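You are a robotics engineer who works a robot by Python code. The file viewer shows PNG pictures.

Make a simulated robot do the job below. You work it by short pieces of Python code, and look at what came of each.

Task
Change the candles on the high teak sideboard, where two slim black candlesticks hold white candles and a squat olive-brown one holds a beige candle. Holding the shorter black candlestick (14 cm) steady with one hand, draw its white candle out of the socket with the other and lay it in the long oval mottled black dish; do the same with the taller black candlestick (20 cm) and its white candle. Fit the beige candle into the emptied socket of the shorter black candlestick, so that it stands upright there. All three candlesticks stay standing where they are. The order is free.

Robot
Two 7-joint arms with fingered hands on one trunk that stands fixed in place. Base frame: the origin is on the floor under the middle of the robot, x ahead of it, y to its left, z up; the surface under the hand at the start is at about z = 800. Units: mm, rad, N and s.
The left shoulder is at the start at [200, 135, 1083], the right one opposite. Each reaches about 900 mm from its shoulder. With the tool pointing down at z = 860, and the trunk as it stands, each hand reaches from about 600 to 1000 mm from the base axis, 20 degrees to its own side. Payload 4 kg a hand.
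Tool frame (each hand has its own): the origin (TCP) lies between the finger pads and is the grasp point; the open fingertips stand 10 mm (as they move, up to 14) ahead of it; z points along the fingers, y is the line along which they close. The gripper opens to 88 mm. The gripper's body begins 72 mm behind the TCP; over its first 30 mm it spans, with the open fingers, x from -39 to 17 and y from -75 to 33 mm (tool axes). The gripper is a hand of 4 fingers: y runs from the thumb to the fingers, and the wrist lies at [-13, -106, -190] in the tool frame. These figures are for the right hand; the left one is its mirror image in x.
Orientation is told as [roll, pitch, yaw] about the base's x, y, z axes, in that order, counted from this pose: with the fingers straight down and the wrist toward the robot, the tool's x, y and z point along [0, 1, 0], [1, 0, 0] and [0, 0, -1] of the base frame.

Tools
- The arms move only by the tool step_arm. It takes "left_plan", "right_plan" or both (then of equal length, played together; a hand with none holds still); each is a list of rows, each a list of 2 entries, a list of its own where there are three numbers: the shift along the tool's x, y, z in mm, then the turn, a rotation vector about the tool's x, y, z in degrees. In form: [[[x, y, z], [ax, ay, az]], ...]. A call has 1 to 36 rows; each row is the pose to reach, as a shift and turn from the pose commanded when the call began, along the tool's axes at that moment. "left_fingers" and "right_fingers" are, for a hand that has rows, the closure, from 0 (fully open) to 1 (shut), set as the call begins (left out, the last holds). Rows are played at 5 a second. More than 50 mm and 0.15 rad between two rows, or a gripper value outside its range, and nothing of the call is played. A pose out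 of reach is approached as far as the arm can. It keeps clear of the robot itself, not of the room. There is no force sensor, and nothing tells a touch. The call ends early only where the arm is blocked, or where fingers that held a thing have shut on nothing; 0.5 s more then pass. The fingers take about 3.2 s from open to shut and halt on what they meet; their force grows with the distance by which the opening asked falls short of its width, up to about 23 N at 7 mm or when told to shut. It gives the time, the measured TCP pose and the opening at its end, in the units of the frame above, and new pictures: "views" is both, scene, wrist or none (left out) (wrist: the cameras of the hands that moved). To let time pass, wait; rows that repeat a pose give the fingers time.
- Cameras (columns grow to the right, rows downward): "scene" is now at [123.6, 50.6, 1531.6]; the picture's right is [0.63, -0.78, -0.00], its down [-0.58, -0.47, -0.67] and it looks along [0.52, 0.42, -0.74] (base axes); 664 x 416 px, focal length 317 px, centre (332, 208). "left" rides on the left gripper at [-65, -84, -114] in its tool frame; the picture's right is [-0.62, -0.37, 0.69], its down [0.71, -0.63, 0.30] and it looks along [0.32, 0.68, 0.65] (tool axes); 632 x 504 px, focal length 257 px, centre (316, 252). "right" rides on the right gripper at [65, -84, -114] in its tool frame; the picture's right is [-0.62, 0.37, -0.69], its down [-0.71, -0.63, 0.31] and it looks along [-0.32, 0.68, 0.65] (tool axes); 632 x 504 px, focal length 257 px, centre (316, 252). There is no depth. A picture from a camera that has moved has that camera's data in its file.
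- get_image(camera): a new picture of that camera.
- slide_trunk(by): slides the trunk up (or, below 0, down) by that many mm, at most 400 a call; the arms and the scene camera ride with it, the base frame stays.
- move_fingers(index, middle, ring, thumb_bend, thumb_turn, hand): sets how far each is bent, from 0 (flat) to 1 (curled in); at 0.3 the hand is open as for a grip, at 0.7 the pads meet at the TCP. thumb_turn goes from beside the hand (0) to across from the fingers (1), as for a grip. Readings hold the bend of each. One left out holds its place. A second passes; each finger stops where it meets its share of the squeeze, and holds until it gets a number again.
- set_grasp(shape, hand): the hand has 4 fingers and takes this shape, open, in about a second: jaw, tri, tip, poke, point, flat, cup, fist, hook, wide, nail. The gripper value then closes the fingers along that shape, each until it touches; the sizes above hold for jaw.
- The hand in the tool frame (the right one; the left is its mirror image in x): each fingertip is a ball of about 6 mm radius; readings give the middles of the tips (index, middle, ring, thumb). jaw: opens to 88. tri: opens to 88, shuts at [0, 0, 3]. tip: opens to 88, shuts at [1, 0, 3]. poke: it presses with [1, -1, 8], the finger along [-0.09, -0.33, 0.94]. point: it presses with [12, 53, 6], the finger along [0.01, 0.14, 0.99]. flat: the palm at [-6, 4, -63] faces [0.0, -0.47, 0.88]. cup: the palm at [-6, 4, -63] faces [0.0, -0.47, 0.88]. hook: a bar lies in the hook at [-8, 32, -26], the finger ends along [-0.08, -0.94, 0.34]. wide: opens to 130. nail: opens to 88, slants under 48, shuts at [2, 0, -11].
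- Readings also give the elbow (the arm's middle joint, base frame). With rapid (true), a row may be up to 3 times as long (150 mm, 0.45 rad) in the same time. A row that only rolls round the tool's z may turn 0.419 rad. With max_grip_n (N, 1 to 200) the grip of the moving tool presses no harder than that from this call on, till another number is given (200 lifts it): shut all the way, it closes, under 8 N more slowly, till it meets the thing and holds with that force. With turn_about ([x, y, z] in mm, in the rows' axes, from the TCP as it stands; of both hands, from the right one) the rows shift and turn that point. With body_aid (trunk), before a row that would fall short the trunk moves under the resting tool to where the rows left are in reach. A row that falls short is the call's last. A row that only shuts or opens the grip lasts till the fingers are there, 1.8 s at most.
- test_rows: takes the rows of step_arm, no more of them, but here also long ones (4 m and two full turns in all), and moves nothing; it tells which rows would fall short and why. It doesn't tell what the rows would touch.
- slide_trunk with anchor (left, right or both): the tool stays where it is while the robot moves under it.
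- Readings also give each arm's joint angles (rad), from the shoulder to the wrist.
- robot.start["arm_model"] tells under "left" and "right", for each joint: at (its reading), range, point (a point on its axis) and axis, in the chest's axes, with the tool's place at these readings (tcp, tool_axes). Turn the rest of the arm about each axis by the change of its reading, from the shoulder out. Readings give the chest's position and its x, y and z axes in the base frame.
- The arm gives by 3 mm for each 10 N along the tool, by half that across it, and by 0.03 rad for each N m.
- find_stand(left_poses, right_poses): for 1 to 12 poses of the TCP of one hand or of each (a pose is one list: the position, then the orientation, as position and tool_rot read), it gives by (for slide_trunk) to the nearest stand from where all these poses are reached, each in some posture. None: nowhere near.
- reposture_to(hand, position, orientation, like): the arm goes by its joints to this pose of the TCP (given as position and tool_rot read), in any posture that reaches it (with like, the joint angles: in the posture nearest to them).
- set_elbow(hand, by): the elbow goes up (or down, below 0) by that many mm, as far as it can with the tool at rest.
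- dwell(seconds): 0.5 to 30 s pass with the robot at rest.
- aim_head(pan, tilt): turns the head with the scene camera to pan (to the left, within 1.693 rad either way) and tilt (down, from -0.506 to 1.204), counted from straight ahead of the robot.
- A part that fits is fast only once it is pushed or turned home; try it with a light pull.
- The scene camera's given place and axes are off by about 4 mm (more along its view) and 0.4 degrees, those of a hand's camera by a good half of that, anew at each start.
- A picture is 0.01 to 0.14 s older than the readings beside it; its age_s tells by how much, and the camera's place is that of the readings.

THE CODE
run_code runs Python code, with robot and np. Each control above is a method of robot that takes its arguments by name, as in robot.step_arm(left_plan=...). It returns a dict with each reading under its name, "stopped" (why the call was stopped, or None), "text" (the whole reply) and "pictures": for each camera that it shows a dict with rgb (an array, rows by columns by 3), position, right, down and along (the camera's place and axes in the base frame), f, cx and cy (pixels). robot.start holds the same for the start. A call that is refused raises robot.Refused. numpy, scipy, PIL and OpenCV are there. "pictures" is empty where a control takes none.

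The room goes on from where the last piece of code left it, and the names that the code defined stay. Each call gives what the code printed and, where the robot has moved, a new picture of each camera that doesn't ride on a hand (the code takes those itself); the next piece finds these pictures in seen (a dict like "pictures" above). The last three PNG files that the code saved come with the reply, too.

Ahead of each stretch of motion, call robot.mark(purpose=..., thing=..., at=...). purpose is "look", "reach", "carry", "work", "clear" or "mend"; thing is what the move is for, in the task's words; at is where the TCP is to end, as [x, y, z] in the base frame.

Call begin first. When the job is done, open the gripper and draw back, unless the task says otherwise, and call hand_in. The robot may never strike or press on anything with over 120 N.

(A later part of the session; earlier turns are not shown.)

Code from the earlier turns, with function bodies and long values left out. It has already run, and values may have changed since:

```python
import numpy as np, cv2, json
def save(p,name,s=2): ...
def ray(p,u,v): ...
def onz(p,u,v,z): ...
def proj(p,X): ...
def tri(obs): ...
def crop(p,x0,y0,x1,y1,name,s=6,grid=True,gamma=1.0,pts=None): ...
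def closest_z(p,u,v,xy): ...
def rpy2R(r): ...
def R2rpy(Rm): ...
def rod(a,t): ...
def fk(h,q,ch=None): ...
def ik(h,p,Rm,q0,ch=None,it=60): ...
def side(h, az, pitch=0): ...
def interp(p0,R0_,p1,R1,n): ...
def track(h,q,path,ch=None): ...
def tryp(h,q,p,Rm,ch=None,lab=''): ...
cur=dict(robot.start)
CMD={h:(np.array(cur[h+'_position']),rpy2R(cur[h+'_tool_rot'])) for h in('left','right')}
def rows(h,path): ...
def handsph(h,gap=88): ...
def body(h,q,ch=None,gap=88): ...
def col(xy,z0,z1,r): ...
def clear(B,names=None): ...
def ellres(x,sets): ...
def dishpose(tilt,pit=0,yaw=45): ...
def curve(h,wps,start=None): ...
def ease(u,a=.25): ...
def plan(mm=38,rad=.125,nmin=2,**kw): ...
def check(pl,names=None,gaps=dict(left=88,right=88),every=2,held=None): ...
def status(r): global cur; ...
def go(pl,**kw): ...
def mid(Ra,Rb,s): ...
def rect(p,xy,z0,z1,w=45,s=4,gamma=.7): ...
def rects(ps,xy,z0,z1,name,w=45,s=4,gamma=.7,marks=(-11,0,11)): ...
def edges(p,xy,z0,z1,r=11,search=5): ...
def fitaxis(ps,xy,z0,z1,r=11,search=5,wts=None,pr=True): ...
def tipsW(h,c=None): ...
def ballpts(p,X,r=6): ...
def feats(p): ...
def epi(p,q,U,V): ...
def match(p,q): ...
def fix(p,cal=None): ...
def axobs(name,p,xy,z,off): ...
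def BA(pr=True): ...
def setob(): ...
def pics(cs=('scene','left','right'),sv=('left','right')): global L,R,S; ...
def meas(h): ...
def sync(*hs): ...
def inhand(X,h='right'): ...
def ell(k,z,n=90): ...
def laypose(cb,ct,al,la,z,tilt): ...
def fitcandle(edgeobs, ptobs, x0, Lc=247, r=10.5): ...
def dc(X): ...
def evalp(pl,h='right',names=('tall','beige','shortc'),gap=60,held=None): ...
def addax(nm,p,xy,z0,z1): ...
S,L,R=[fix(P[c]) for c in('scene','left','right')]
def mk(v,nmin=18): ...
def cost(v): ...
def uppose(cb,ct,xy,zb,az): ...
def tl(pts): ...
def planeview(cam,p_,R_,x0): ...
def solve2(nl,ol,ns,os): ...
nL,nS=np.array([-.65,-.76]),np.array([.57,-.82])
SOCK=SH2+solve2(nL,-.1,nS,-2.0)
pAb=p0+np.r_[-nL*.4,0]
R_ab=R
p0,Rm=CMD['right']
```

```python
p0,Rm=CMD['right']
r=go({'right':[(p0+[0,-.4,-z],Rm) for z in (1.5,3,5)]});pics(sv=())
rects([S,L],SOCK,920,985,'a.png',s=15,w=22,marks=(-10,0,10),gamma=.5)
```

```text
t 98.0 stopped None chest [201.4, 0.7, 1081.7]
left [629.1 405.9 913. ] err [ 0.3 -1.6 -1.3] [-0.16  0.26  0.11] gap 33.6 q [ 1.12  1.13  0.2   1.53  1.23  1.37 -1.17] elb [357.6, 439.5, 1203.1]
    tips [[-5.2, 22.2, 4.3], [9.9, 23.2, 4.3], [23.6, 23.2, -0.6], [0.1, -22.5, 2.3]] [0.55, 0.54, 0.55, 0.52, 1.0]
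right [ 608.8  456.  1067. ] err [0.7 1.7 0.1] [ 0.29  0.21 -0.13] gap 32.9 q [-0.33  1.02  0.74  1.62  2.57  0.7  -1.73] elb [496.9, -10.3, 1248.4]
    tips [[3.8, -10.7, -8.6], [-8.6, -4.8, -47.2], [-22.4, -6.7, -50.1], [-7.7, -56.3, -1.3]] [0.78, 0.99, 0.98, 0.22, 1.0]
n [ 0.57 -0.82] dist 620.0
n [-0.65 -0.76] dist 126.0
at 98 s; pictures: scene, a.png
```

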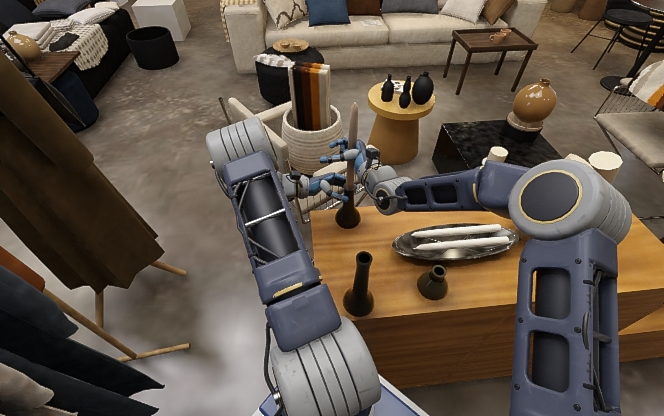

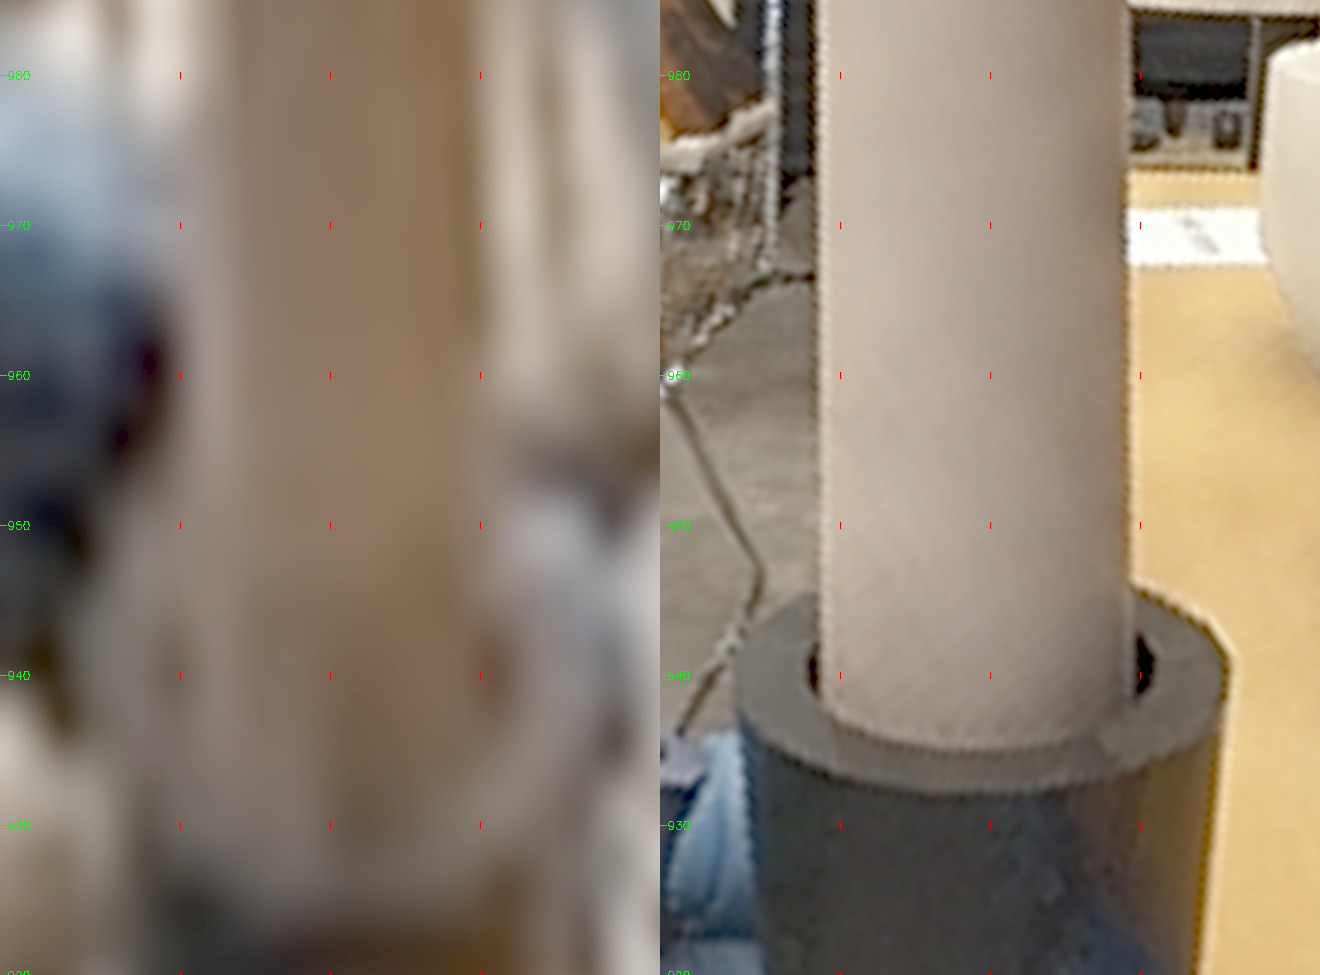

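```python
p0,Rm=CMD['right'];R_in=R
r=go({'right':[(p0+[0,0,-z],Rm) for z in (2,5,8,11,14,17,19.5,21.5,22.7,23.3)]});pics(sv=())
rects([S,L],SOCK,900,1000,'a.png',s=10,w=28,marks=(-10,0,10),gamma=.5)
rects([R_in,R,S],SOCK,1110,1200,'b.png',s=8,w=20,marks=(-10,0,10))
```

```text
t 100.1 stopped None chest [201.3, 0.7, 1081.8]
left [629.  406.  913.1] err [ 0.2 -1.5 -1.2] [-0.16  0.26  0.11] gap 31.9 q [ 1.12  1.13  0.2   1.53  1.23  1.37 -1.17] elb [357.6, 439.5, 1203.1]
    tips [[-5.2, 22.2, 4.3], [9.9, 23.2, 4.3], [23.6, 23.2, -0.6], [0.1, -22.5, 2.3]] [0.55, 0.54, 0.55, 0.55, 1.0]
right [ 608.2  456.8 1044.5] err [0.1 2.5 0.9] [ 0.2  -0.06 -0.07] gap 32.9 q [-0.34  1.05  0.72  1.61  2.55  0.74 -1.74] elb [499.3, -3.4, 1237.4]
    tips [[3.8, -10.7, -8.6], [-8.6, -4.8, -47.2], [-22.4, -6.7, -50.1], [-7.7, -56.3, -1.3]] [0.78, 0.99, 0.98, 0.22, 1.0]
n [ 0.57 -0.82] dist 620.0
n [-0.65 -0.76] dist 126.0
n [ 0.82 -0.58] dist 104.0
n [ 0.81 -0.58] dist 105.0
n [ 0.57 -0.82] dist 620.0
at 100 s; pictures: scene, a.png, b.png
```

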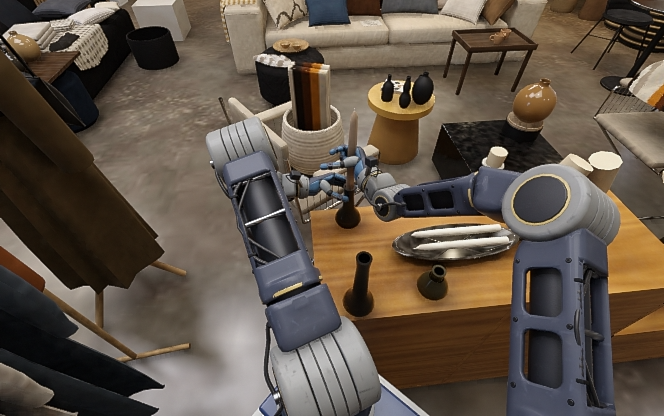

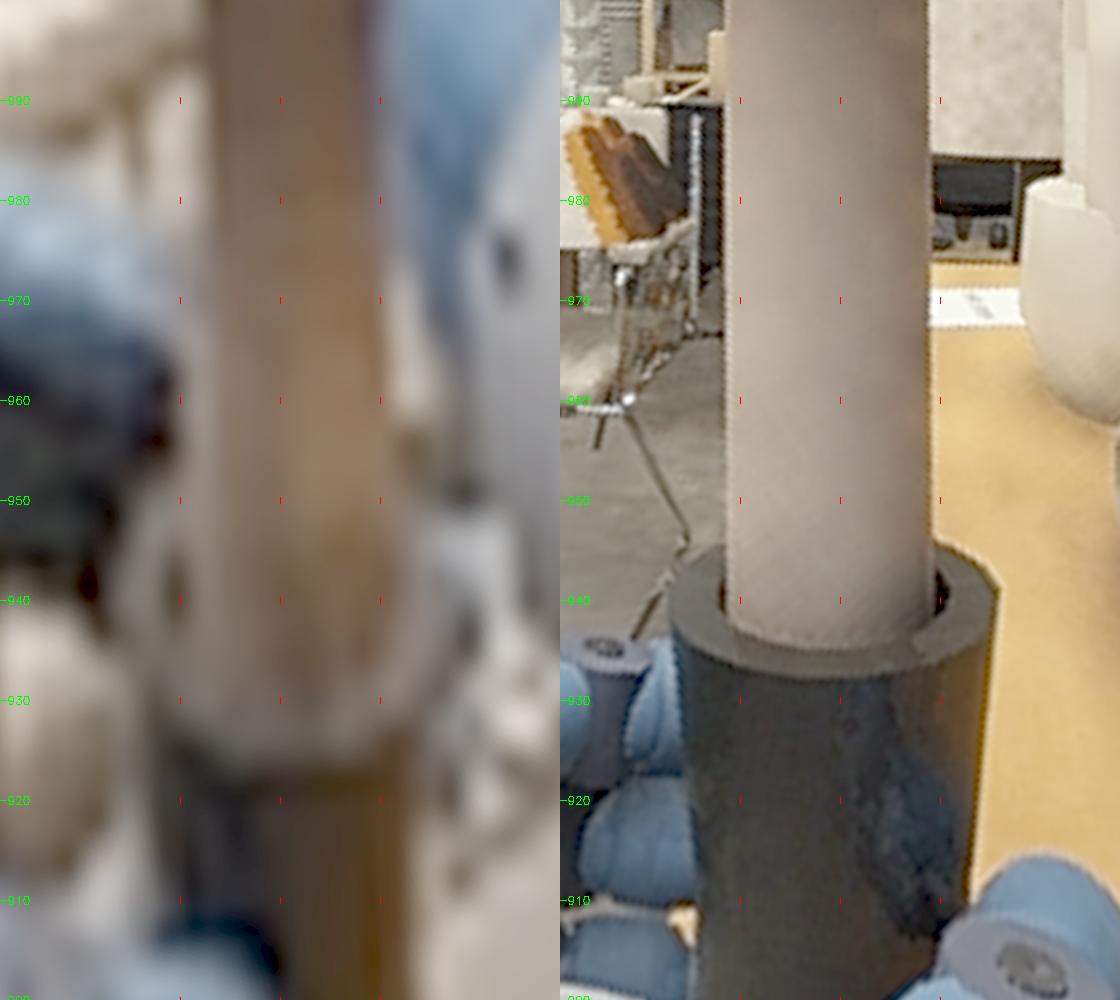

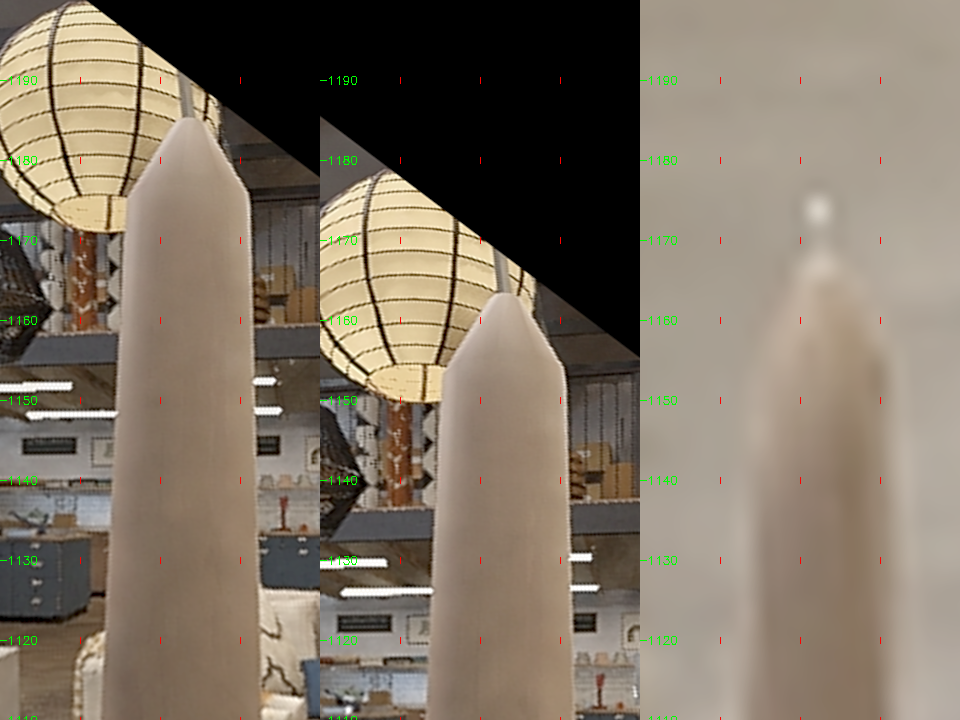

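```python
p0,Rm=CMD['right'];R_in=R
r=go({'right':[(p0+[0,0,-z],Rm) for z in (1.2,2.2,3)]});pics(sv=())
rects([S,L],SOCK,900,1000,'a.png',s=10,w=28,marks=(-10,0,10),gamma=.5)
rects([R_in,R,S],SOCK,1110,1200,'b.png',s=8,w=20,marks=(-10,0,10))
```

```text
t 100.8 stopped None chest [201.2, 0.6, 1081.9]
left [629. 406. 913.] err [ 0.2 -1.5 -1.3] [-0.16  0.26  0.11] gap 31.9 q [ 1.12  1.13  0.2   1.52  1.23  1.37 -1.17] elb [357.6, 439.5, 1203.1]
    tips [[-5.2, 22.2, 4.3], [9.9, 23.2, 4.3], [23.6, 23.2, -0.6], [0.1, -22.5, 2.3]] [0.55, 0.54, 0.55, 0.55, 1.0]
right [ 608.7  455.1 1043.9] err [0.6 0.8 3.3] [ 0.04 -0.11 -0.23] gap 32.9 q [-0.34  1.05  0.71  1.61  2.56  0.74 -1.75] elb [499.4, -2.4, 1237.2]
    tips [[3.8, -10.7, -8.6], [-8.6, -4.8, -47.2], [-22.4, -6.7, -50.1], [-7.7, -56.3, -1.3]] [0.78, 0.99, 0.98, 0.22, 1.0]
n [ 0.57 -0.82] dist 620.0
n [-0.65 -0.76] dist 126.0
n [ 0.81 -0.58] dist 105.0
n [ 0.82 -0.58] dist 106.0
n [ 0.57 -0.82] dist 620.0
at 101 s; pictures: scene, a.png, b.png
```

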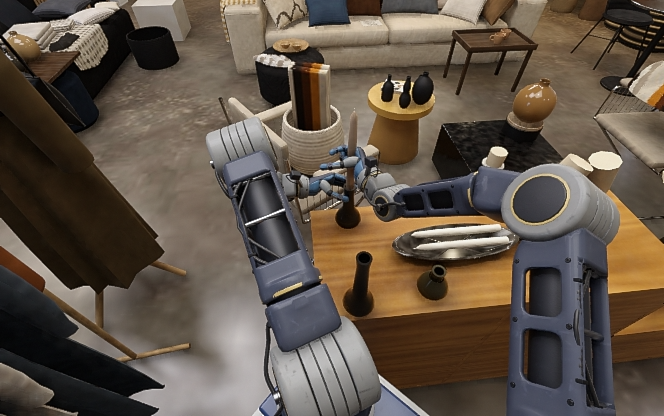

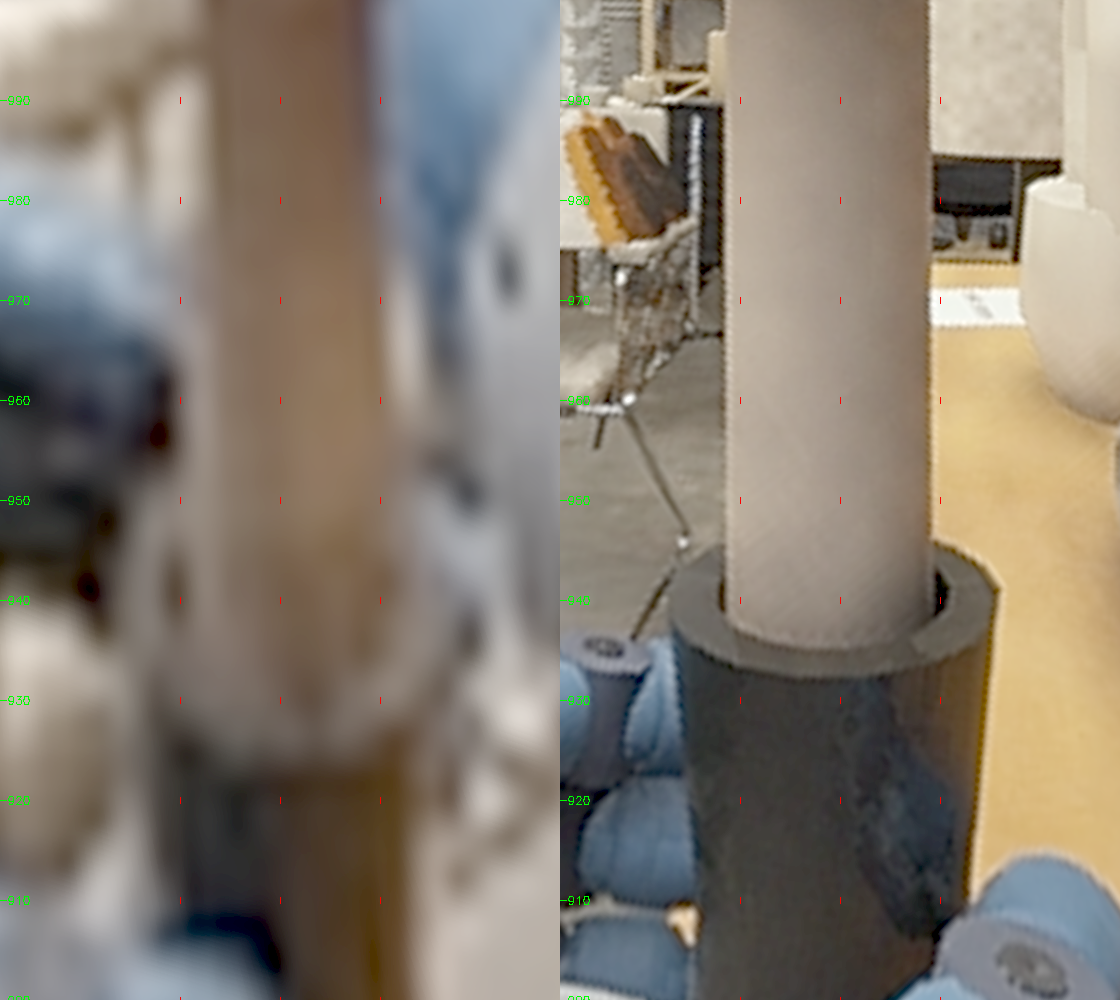

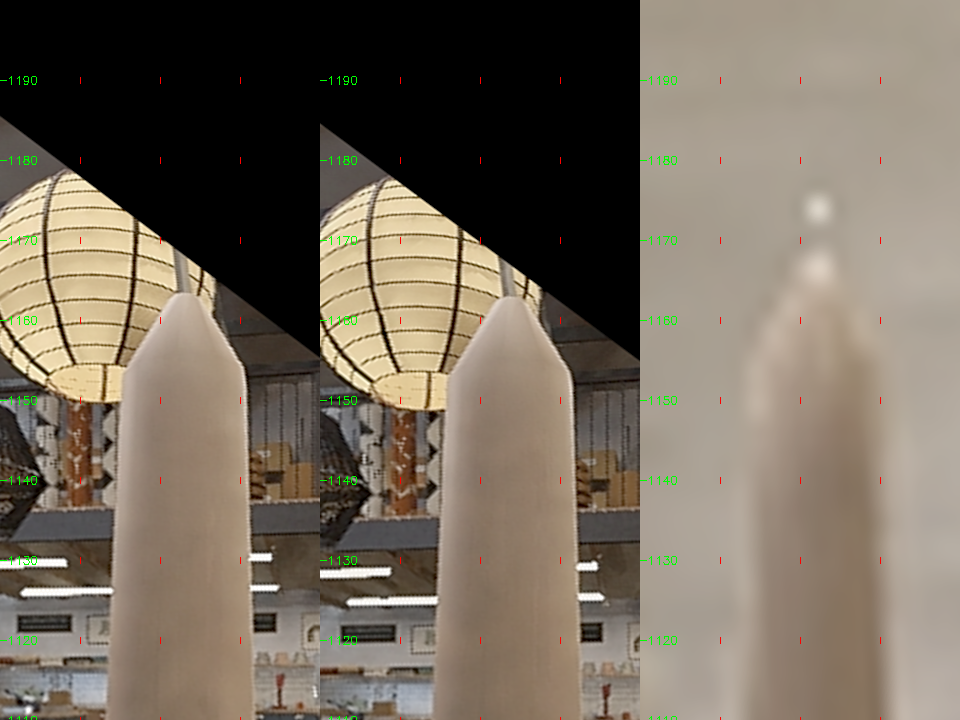

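```python
p0,Rm=CMD['right'];R_in,L_in=R,L;pSeat=p0.copy()
r=go({'right':[(p0+[0,0,z],Rm) for z in (2,3.8,5,5.8,6.5)]});pics(sv=())
rects([L_in,L],SOCK,900,1000,'a.png',s=10,w=28,marks=(-10,0,10),gamma=.5)
rects([R_in,R,S],SOCK,1110,1200,'b.png',s=8,w=20,marks=(-10,0,10))
```

```text
t 102.1 stopped None chest [201.4, 0.8, 1081.7]
left [629.1 406.  913.1] err [ 0.3 -1.5 -1.2] [-0.16  0.26  0.11] gap 31.9 q [ 1.12  1.13  0.2   1.53  1.23  1.37 -1.17] elb [357.6, 439.5, 1203.1]
    tips [[-5.2, 22.2, 4.3], [9.9, 23.2, 4.3], [23.6, 23.2, -0.6], [0.1, -22.5, 2.3]] [0.55, 0.54, 0.55, 0.55, 1.0]
right [ 608.7  454.4 1046.1] err [ 0.6  0.1 -1. ] [ 0.17  0.23 -0.18] gap 32.9 q [-0.34  1.05  0.72  1.61  2.56  0.74 -1.74] elb [503.0, -0.8, 1235.0]
    tips [[3.8, -10.7, -8.6], [-8.6, -4.8, -47.2], [-22.4, -6.7, -50.1], [-7.7, -56.3, -1.3]] [0.78, 0.99, 0.98, 0.22, 1.0]
n [-0.65 -0.76] dist 126.0
n [-0.65 -0.76] dist 126.0
n [ 0.82 -0.58] dist 106.0
n [ 0.82 -0.58] dist 106.0
n [ 0.57 -0.82] dist 620.0
at 102 s; pictures: scene, a.png, b.png
```

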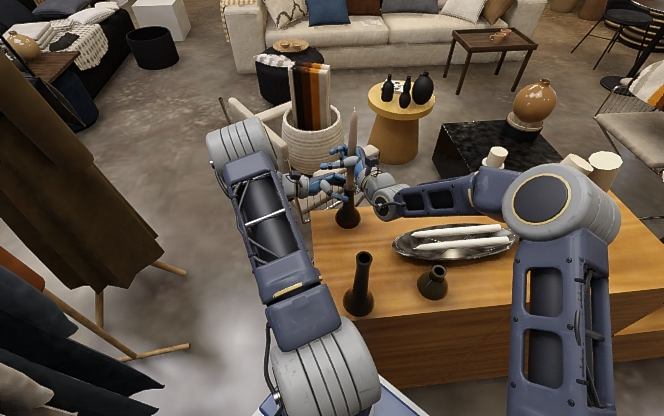

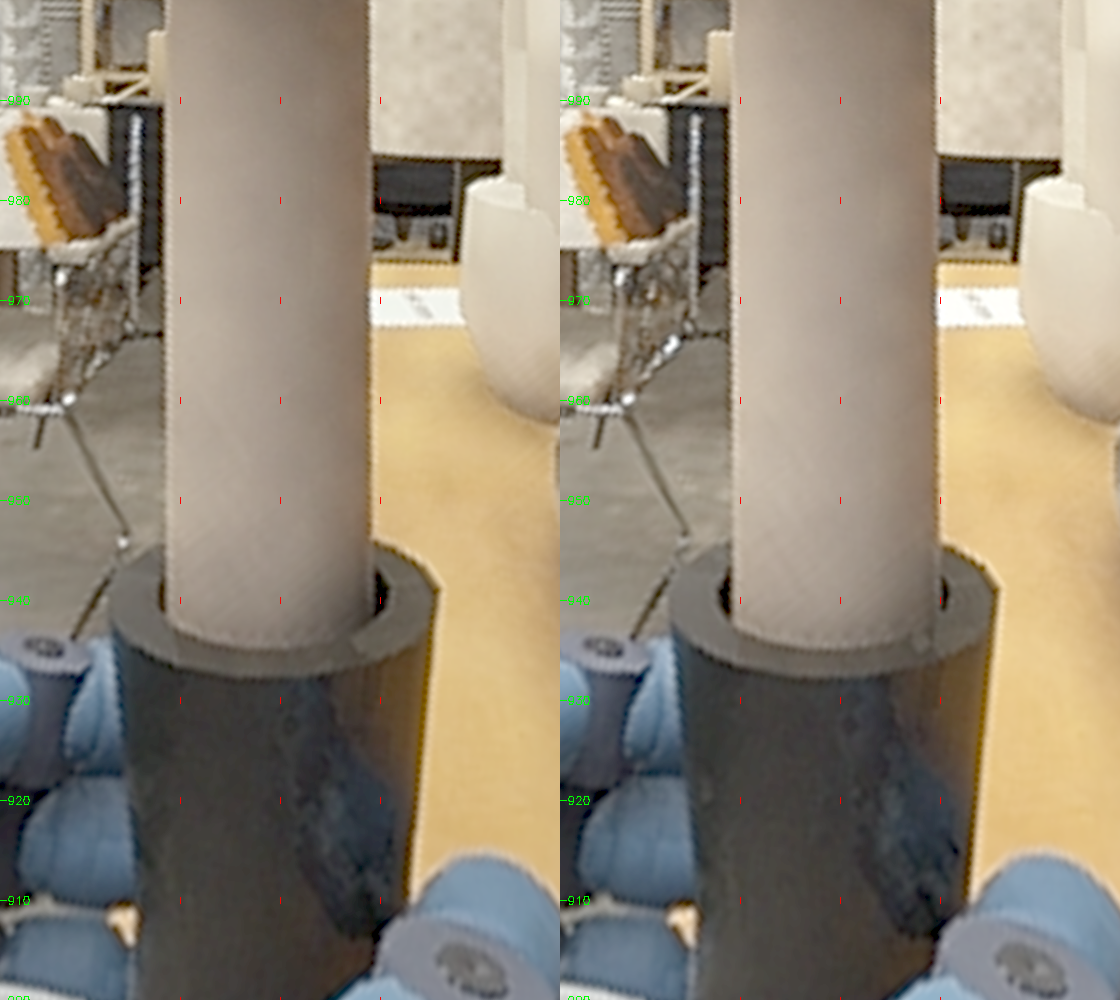

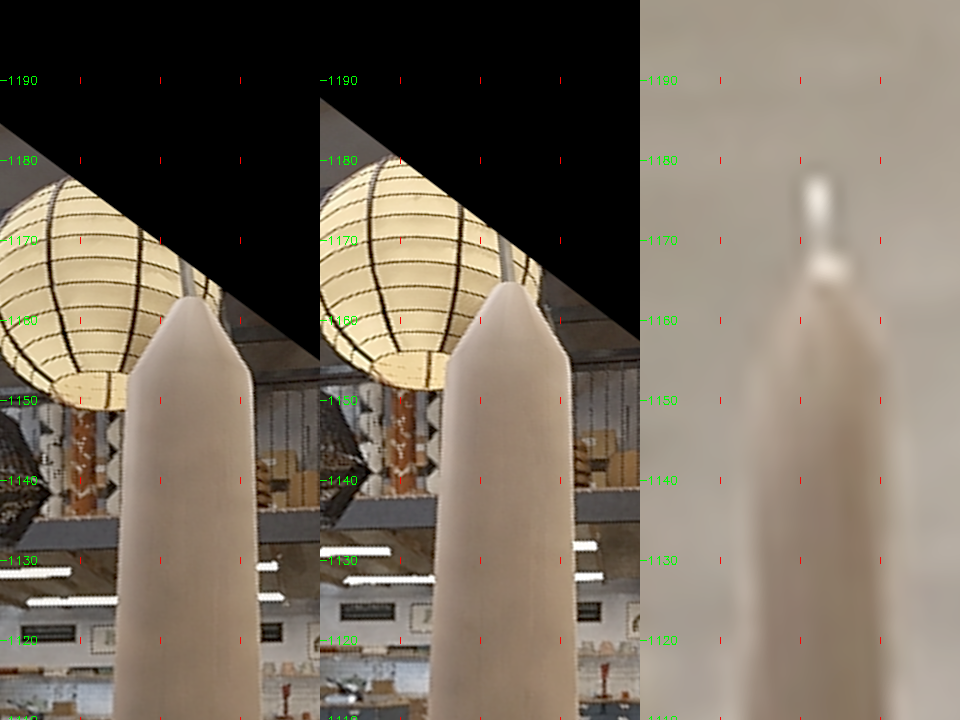

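```python
r=go({'right':[(pSeat+[0,0,z],Rm) for z in (7.2,7.9,8.5)]});pics(sv=())
rects([L_in,L],SOCK,900,1000,'a.png',s=10,w=28,marks=(-10,0,10),gamma=.5)
rects([R_in,R,S],SOCK,1110,1200,'b.png',s=8,w=20,marks=(-10,0,10))
```

```text
t 103.2 stopped None chest [201.4, 0.8, 1081.7]
left [629.1 406.  913. ] err [ 0.3 -1.5 -1.3] [-0.16  0.26  0.11] gap 31.9 q [ 1.12  1.13  0.2   1.53  1.23  1.37 -1.17] elb [357.6, 439.5, 1203.1]
    tips [[-5.2, 22.2, 4.3], [9.9, 23.2, 4.3], [23.6, 23.2, -0.6], [0.1, -22.5, 2.3]] [0.55, 0.54, 0.55, 0.55, 1.0]
right [ 608.4  454.9 1048.7] err [ 0.3  0.6 -0.4] [ 0.17  0.23 -0.18] gap 32.9 q [-0.34  1.04  0.72  1.61  2.56  0.73 -1.74] elb [496.4, -3.8, 1240.7]
    tips [[3.8, -10.7, -8.6], [-8.6, -4.8, -47.2], [-22.4, -6.7, -50.1], [-7.7, -56.3, -1.3]] [0.78, 0.99, 0.98, 0.22, 1.0]
n [-0.65 -0.76] dist 126.0
n [-0.65 -0.76] dist 126.0
n [ 0.82 -0.58] dist 106.0
n [ 0.82 -0.58] dist 107.0
n [ 0.57 -0.82] dist 620.0
at 103 s; pictures: scene, a.png, b.png
```

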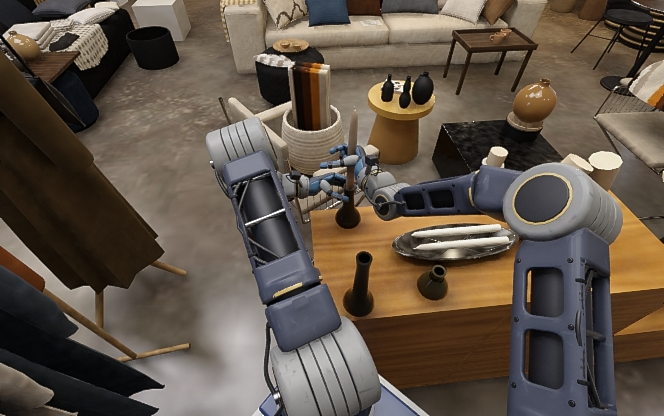

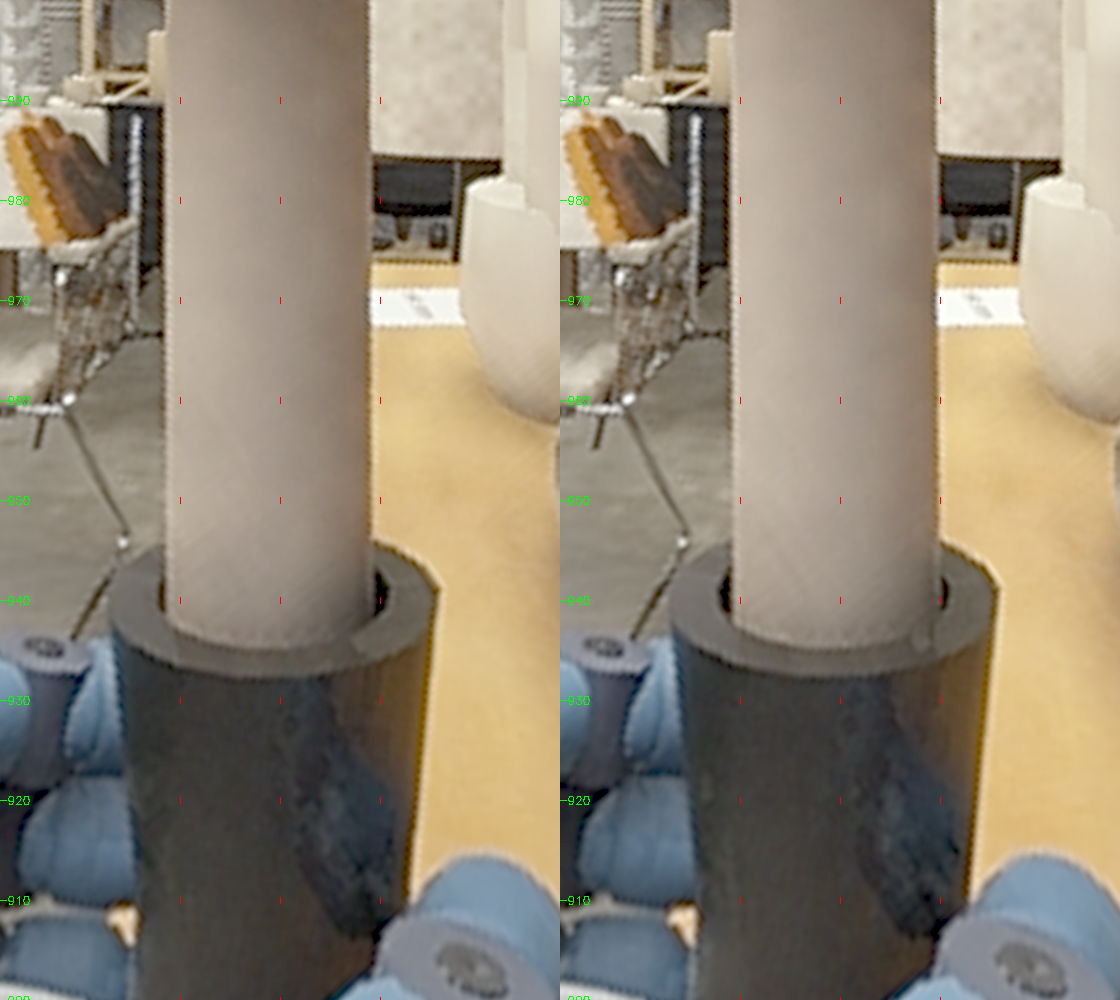

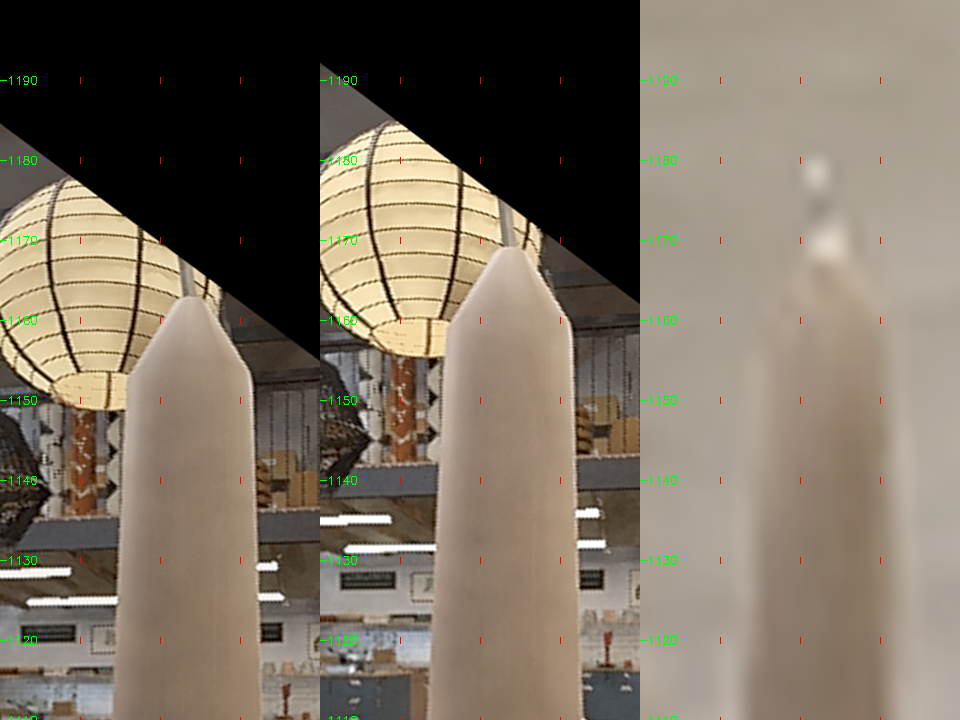

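```python
print(CMD['right'][0], pSeat, meas('right')[0], meas('left')[0])
S,L,R=pics(sv=('left','right'))
rects([S,L],SOCK,900,1000,'a.png',s=9,w=30,marks=(-10,0,10),gamma=.5)
import inspect
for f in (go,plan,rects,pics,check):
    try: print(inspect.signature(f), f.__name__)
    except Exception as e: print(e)
print(cur.keys())
print(cur['text'][:1500])
```

```text
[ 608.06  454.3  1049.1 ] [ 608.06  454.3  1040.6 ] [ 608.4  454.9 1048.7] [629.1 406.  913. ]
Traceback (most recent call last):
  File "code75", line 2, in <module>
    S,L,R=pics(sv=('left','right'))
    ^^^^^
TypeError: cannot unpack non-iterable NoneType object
at 103 s; pictures: left.png, right.png
```

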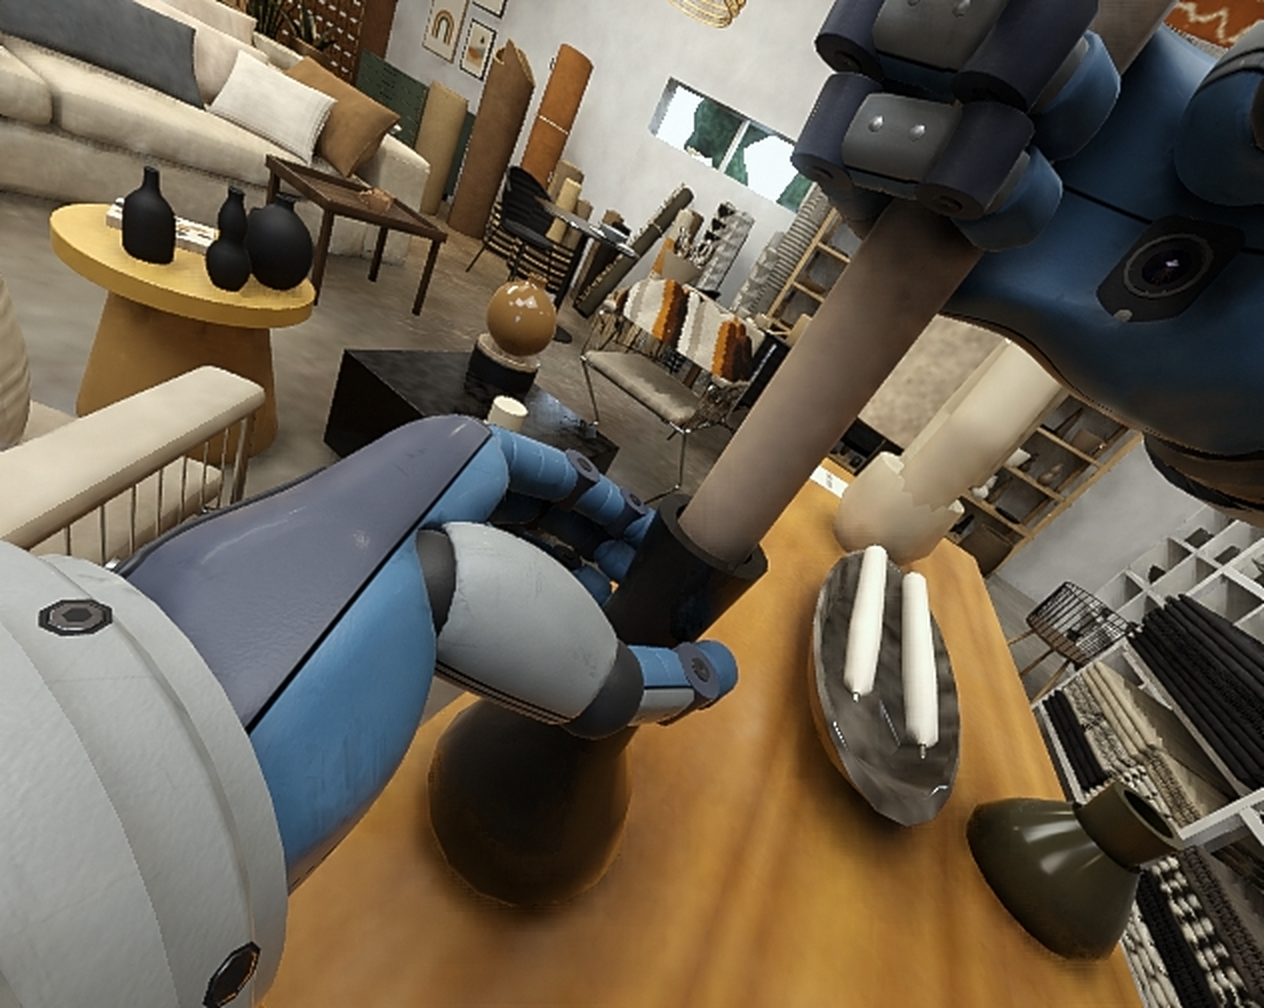

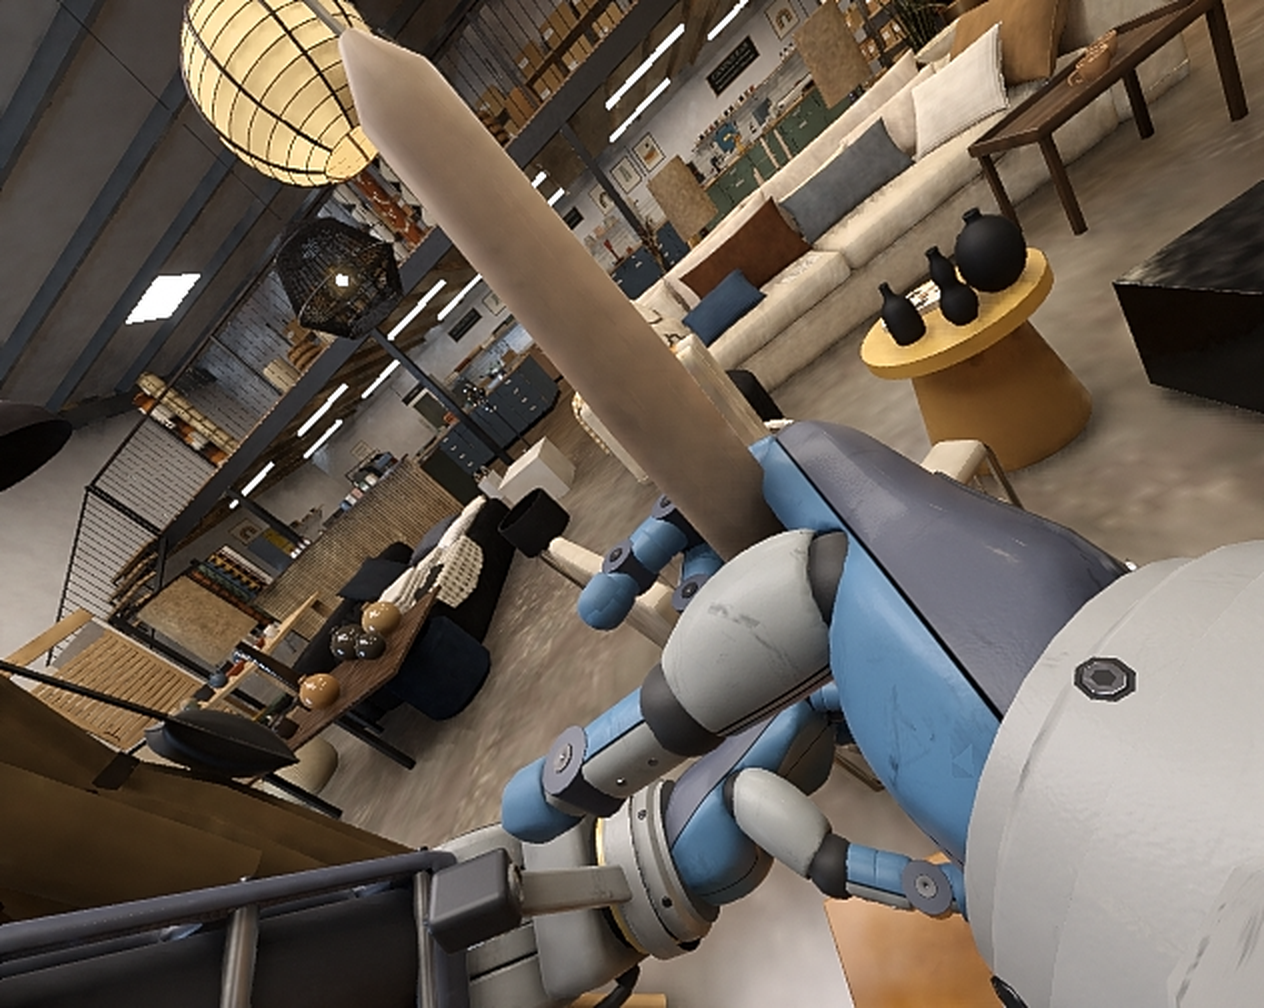

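```python
rects([S,L],SOCK,900,1000,'a.png',s=9,w=30,marks=(-10,0,10),gamma=.5)
import inspect
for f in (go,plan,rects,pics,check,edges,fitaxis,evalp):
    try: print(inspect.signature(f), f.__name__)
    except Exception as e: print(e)
print(cur.keys())
print(cur['text'][:2500])
```

```text
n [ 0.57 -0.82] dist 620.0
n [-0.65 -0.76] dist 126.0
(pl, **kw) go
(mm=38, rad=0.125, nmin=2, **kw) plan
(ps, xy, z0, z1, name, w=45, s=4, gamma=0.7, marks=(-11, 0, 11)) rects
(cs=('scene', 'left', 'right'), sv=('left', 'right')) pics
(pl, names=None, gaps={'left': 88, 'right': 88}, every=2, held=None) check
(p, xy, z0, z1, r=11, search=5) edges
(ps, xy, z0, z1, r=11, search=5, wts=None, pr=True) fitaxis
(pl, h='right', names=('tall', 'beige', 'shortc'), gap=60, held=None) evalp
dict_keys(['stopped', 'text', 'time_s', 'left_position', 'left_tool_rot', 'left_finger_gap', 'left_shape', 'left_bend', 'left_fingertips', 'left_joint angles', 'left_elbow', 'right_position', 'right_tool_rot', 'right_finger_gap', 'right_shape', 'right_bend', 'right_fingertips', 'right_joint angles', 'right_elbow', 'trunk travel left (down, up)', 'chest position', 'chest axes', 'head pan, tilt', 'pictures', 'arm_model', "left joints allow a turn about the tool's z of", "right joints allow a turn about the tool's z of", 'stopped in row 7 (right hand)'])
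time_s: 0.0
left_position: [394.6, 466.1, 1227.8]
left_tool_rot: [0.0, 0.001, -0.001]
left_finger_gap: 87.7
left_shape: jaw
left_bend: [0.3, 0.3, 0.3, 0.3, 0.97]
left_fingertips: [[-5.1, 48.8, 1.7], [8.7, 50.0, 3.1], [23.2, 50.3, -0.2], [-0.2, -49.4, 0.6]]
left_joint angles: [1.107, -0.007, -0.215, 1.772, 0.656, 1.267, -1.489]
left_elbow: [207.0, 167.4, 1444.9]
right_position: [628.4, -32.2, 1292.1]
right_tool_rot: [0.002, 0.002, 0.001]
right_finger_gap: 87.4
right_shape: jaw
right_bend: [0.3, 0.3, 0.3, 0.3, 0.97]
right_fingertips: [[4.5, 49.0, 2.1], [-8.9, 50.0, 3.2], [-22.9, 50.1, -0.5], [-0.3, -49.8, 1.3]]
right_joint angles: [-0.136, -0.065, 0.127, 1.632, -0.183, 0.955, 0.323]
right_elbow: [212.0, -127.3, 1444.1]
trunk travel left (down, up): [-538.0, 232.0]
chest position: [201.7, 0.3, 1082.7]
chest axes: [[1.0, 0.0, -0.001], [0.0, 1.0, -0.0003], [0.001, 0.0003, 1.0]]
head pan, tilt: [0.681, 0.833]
at 103 s; pictures: a.png
```

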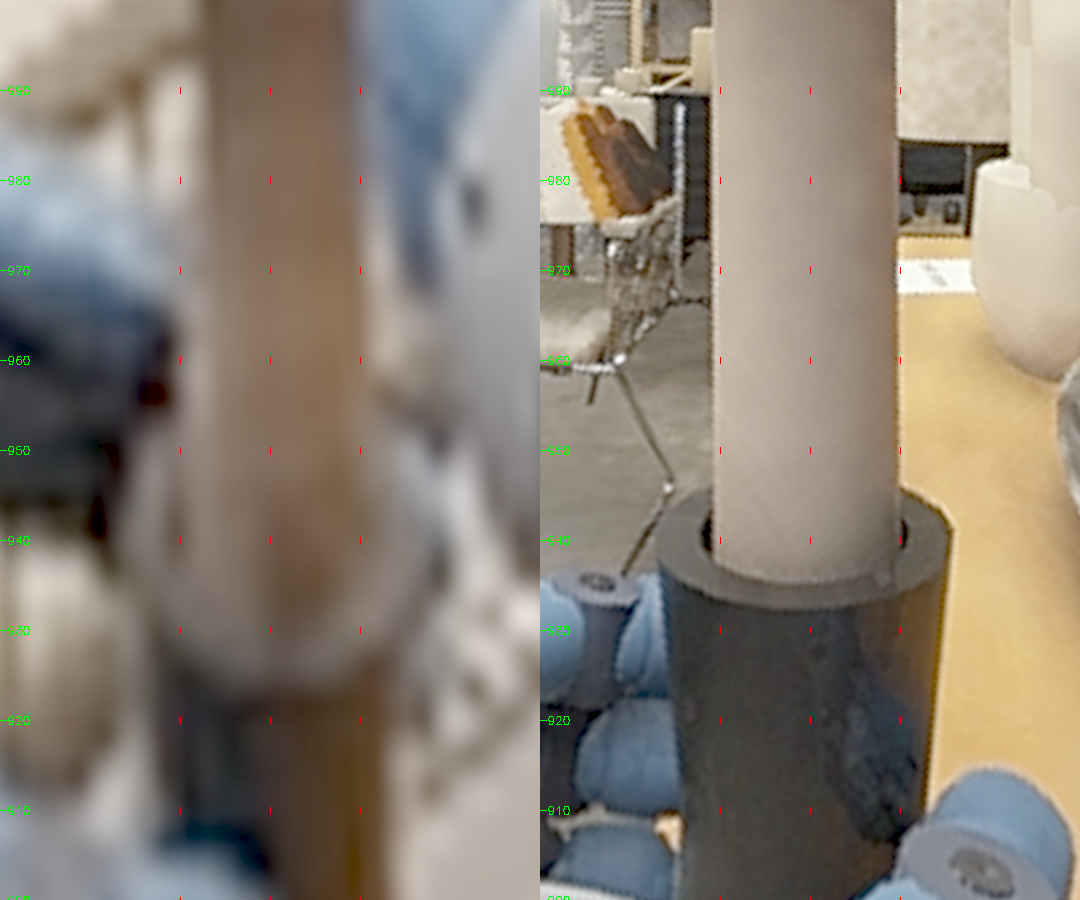

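```python
import types
g=globals()
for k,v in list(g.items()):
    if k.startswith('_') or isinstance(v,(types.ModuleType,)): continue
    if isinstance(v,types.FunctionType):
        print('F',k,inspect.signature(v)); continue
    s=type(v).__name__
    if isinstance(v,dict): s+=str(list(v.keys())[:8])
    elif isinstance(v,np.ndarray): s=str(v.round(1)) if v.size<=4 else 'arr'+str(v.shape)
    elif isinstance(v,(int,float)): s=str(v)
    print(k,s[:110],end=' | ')
```

```text
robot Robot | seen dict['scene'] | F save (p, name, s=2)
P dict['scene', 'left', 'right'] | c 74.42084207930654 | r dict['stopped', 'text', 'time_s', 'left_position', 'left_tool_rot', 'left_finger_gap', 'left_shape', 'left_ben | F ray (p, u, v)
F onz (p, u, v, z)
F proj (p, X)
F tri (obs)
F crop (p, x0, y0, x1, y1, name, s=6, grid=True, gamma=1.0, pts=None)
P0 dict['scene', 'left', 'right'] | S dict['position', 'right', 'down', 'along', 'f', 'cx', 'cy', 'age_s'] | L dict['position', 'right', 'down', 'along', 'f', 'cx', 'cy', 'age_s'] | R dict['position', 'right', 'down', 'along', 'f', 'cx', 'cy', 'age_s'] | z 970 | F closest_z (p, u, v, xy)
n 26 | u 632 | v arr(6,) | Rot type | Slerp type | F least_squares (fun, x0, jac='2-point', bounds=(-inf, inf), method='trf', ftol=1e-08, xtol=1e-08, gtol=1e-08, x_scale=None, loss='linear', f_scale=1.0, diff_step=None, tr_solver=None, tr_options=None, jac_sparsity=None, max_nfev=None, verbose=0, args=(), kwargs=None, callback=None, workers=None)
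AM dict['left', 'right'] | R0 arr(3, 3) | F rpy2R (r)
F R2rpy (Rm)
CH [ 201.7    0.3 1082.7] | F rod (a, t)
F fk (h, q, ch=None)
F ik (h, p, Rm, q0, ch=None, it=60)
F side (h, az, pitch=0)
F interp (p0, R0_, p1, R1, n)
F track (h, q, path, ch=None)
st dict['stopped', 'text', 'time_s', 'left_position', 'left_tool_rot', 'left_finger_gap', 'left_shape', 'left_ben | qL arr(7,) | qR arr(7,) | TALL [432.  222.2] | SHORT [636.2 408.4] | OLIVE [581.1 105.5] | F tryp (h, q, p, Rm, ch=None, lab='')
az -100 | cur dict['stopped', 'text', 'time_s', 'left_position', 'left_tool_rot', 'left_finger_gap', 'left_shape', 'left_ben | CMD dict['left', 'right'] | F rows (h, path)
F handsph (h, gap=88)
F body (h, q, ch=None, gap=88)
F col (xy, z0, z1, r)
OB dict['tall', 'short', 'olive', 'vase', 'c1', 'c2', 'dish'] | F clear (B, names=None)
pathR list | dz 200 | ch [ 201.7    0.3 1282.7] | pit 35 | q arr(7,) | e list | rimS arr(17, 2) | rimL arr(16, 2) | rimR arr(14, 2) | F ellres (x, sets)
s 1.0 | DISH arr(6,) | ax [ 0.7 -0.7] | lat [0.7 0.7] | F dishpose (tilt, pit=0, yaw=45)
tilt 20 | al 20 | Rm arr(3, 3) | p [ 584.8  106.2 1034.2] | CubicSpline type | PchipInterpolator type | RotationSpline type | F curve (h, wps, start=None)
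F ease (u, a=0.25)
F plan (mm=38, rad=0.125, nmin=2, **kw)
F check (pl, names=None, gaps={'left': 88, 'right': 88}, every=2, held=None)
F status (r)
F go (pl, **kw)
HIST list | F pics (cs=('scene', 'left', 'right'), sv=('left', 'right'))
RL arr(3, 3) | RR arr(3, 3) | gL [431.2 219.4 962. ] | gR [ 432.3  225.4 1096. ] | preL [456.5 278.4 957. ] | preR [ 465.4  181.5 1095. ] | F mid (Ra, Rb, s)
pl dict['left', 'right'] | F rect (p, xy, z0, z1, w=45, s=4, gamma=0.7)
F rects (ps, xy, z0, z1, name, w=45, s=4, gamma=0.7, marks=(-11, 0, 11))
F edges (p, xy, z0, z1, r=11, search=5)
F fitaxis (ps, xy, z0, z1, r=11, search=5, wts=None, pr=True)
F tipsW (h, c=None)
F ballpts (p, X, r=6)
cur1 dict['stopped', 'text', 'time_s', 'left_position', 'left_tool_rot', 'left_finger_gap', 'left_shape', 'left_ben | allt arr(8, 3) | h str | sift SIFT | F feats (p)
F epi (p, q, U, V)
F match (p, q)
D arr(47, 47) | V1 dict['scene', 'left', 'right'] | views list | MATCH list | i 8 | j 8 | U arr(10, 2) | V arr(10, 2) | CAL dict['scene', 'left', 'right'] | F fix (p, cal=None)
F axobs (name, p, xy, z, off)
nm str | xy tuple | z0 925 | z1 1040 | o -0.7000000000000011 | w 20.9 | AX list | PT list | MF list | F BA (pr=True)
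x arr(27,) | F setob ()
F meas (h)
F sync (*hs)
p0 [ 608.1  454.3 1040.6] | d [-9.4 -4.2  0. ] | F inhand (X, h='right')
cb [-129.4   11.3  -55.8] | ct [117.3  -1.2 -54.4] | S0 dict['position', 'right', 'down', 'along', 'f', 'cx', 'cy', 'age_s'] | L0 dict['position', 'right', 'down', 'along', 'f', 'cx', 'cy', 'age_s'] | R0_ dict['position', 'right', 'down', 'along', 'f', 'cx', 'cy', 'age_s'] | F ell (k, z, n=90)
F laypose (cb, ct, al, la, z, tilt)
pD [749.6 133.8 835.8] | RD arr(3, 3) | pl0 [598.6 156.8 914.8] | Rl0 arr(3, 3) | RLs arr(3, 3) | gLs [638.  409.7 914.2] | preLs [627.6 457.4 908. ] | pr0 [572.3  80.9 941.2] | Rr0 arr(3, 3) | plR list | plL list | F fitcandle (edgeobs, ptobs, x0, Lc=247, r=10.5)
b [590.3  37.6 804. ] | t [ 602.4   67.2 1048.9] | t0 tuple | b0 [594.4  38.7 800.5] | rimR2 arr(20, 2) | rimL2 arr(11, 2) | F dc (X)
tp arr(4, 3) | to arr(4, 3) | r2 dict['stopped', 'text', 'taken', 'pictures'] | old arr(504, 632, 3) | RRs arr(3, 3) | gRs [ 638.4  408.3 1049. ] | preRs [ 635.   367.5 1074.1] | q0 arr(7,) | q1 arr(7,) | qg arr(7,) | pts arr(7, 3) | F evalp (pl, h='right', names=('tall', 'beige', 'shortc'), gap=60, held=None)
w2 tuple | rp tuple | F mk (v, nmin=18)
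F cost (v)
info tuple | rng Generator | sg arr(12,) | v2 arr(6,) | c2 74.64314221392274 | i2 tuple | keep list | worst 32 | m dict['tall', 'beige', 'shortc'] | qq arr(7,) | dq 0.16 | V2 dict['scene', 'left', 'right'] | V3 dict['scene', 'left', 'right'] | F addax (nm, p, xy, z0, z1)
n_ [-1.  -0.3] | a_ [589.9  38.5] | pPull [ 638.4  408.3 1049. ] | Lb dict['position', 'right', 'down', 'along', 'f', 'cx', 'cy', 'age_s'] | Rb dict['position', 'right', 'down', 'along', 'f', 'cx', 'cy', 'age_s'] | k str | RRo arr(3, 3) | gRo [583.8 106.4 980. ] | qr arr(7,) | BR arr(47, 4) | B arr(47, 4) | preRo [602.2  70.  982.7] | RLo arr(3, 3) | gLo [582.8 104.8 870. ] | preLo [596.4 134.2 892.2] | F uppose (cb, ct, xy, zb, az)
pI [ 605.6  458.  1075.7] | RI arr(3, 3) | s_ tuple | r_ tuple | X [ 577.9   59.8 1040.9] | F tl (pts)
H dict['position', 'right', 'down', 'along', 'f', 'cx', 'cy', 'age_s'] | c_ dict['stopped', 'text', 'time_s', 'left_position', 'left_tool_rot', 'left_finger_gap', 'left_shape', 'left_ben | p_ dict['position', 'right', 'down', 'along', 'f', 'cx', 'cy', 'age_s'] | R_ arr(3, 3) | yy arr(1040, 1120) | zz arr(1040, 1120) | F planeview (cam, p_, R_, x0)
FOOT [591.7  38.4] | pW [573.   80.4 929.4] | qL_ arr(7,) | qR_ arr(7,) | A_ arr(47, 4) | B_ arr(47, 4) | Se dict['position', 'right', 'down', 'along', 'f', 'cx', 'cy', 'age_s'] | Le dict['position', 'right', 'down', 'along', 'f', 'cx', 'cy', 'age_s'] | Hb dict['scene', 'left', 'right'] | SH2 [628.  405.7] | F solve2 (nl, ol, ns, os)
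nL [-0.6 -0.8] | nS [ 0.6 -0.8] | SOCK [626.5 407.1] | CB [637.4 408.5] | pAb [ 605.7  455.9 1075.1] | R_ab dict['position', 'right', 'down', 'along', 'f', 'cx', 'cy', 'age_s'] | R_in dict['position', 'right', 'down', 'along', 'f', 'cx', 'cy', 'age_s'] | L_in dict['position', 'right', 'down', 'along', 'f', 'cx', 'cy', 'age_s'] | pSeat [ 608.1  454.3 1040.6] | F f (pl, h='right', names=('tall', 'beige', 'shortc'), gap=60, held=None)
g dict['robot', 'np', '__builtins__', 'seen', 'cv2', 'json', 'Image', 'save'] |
at 103 s; pictures: none, as the robot has not moved
```

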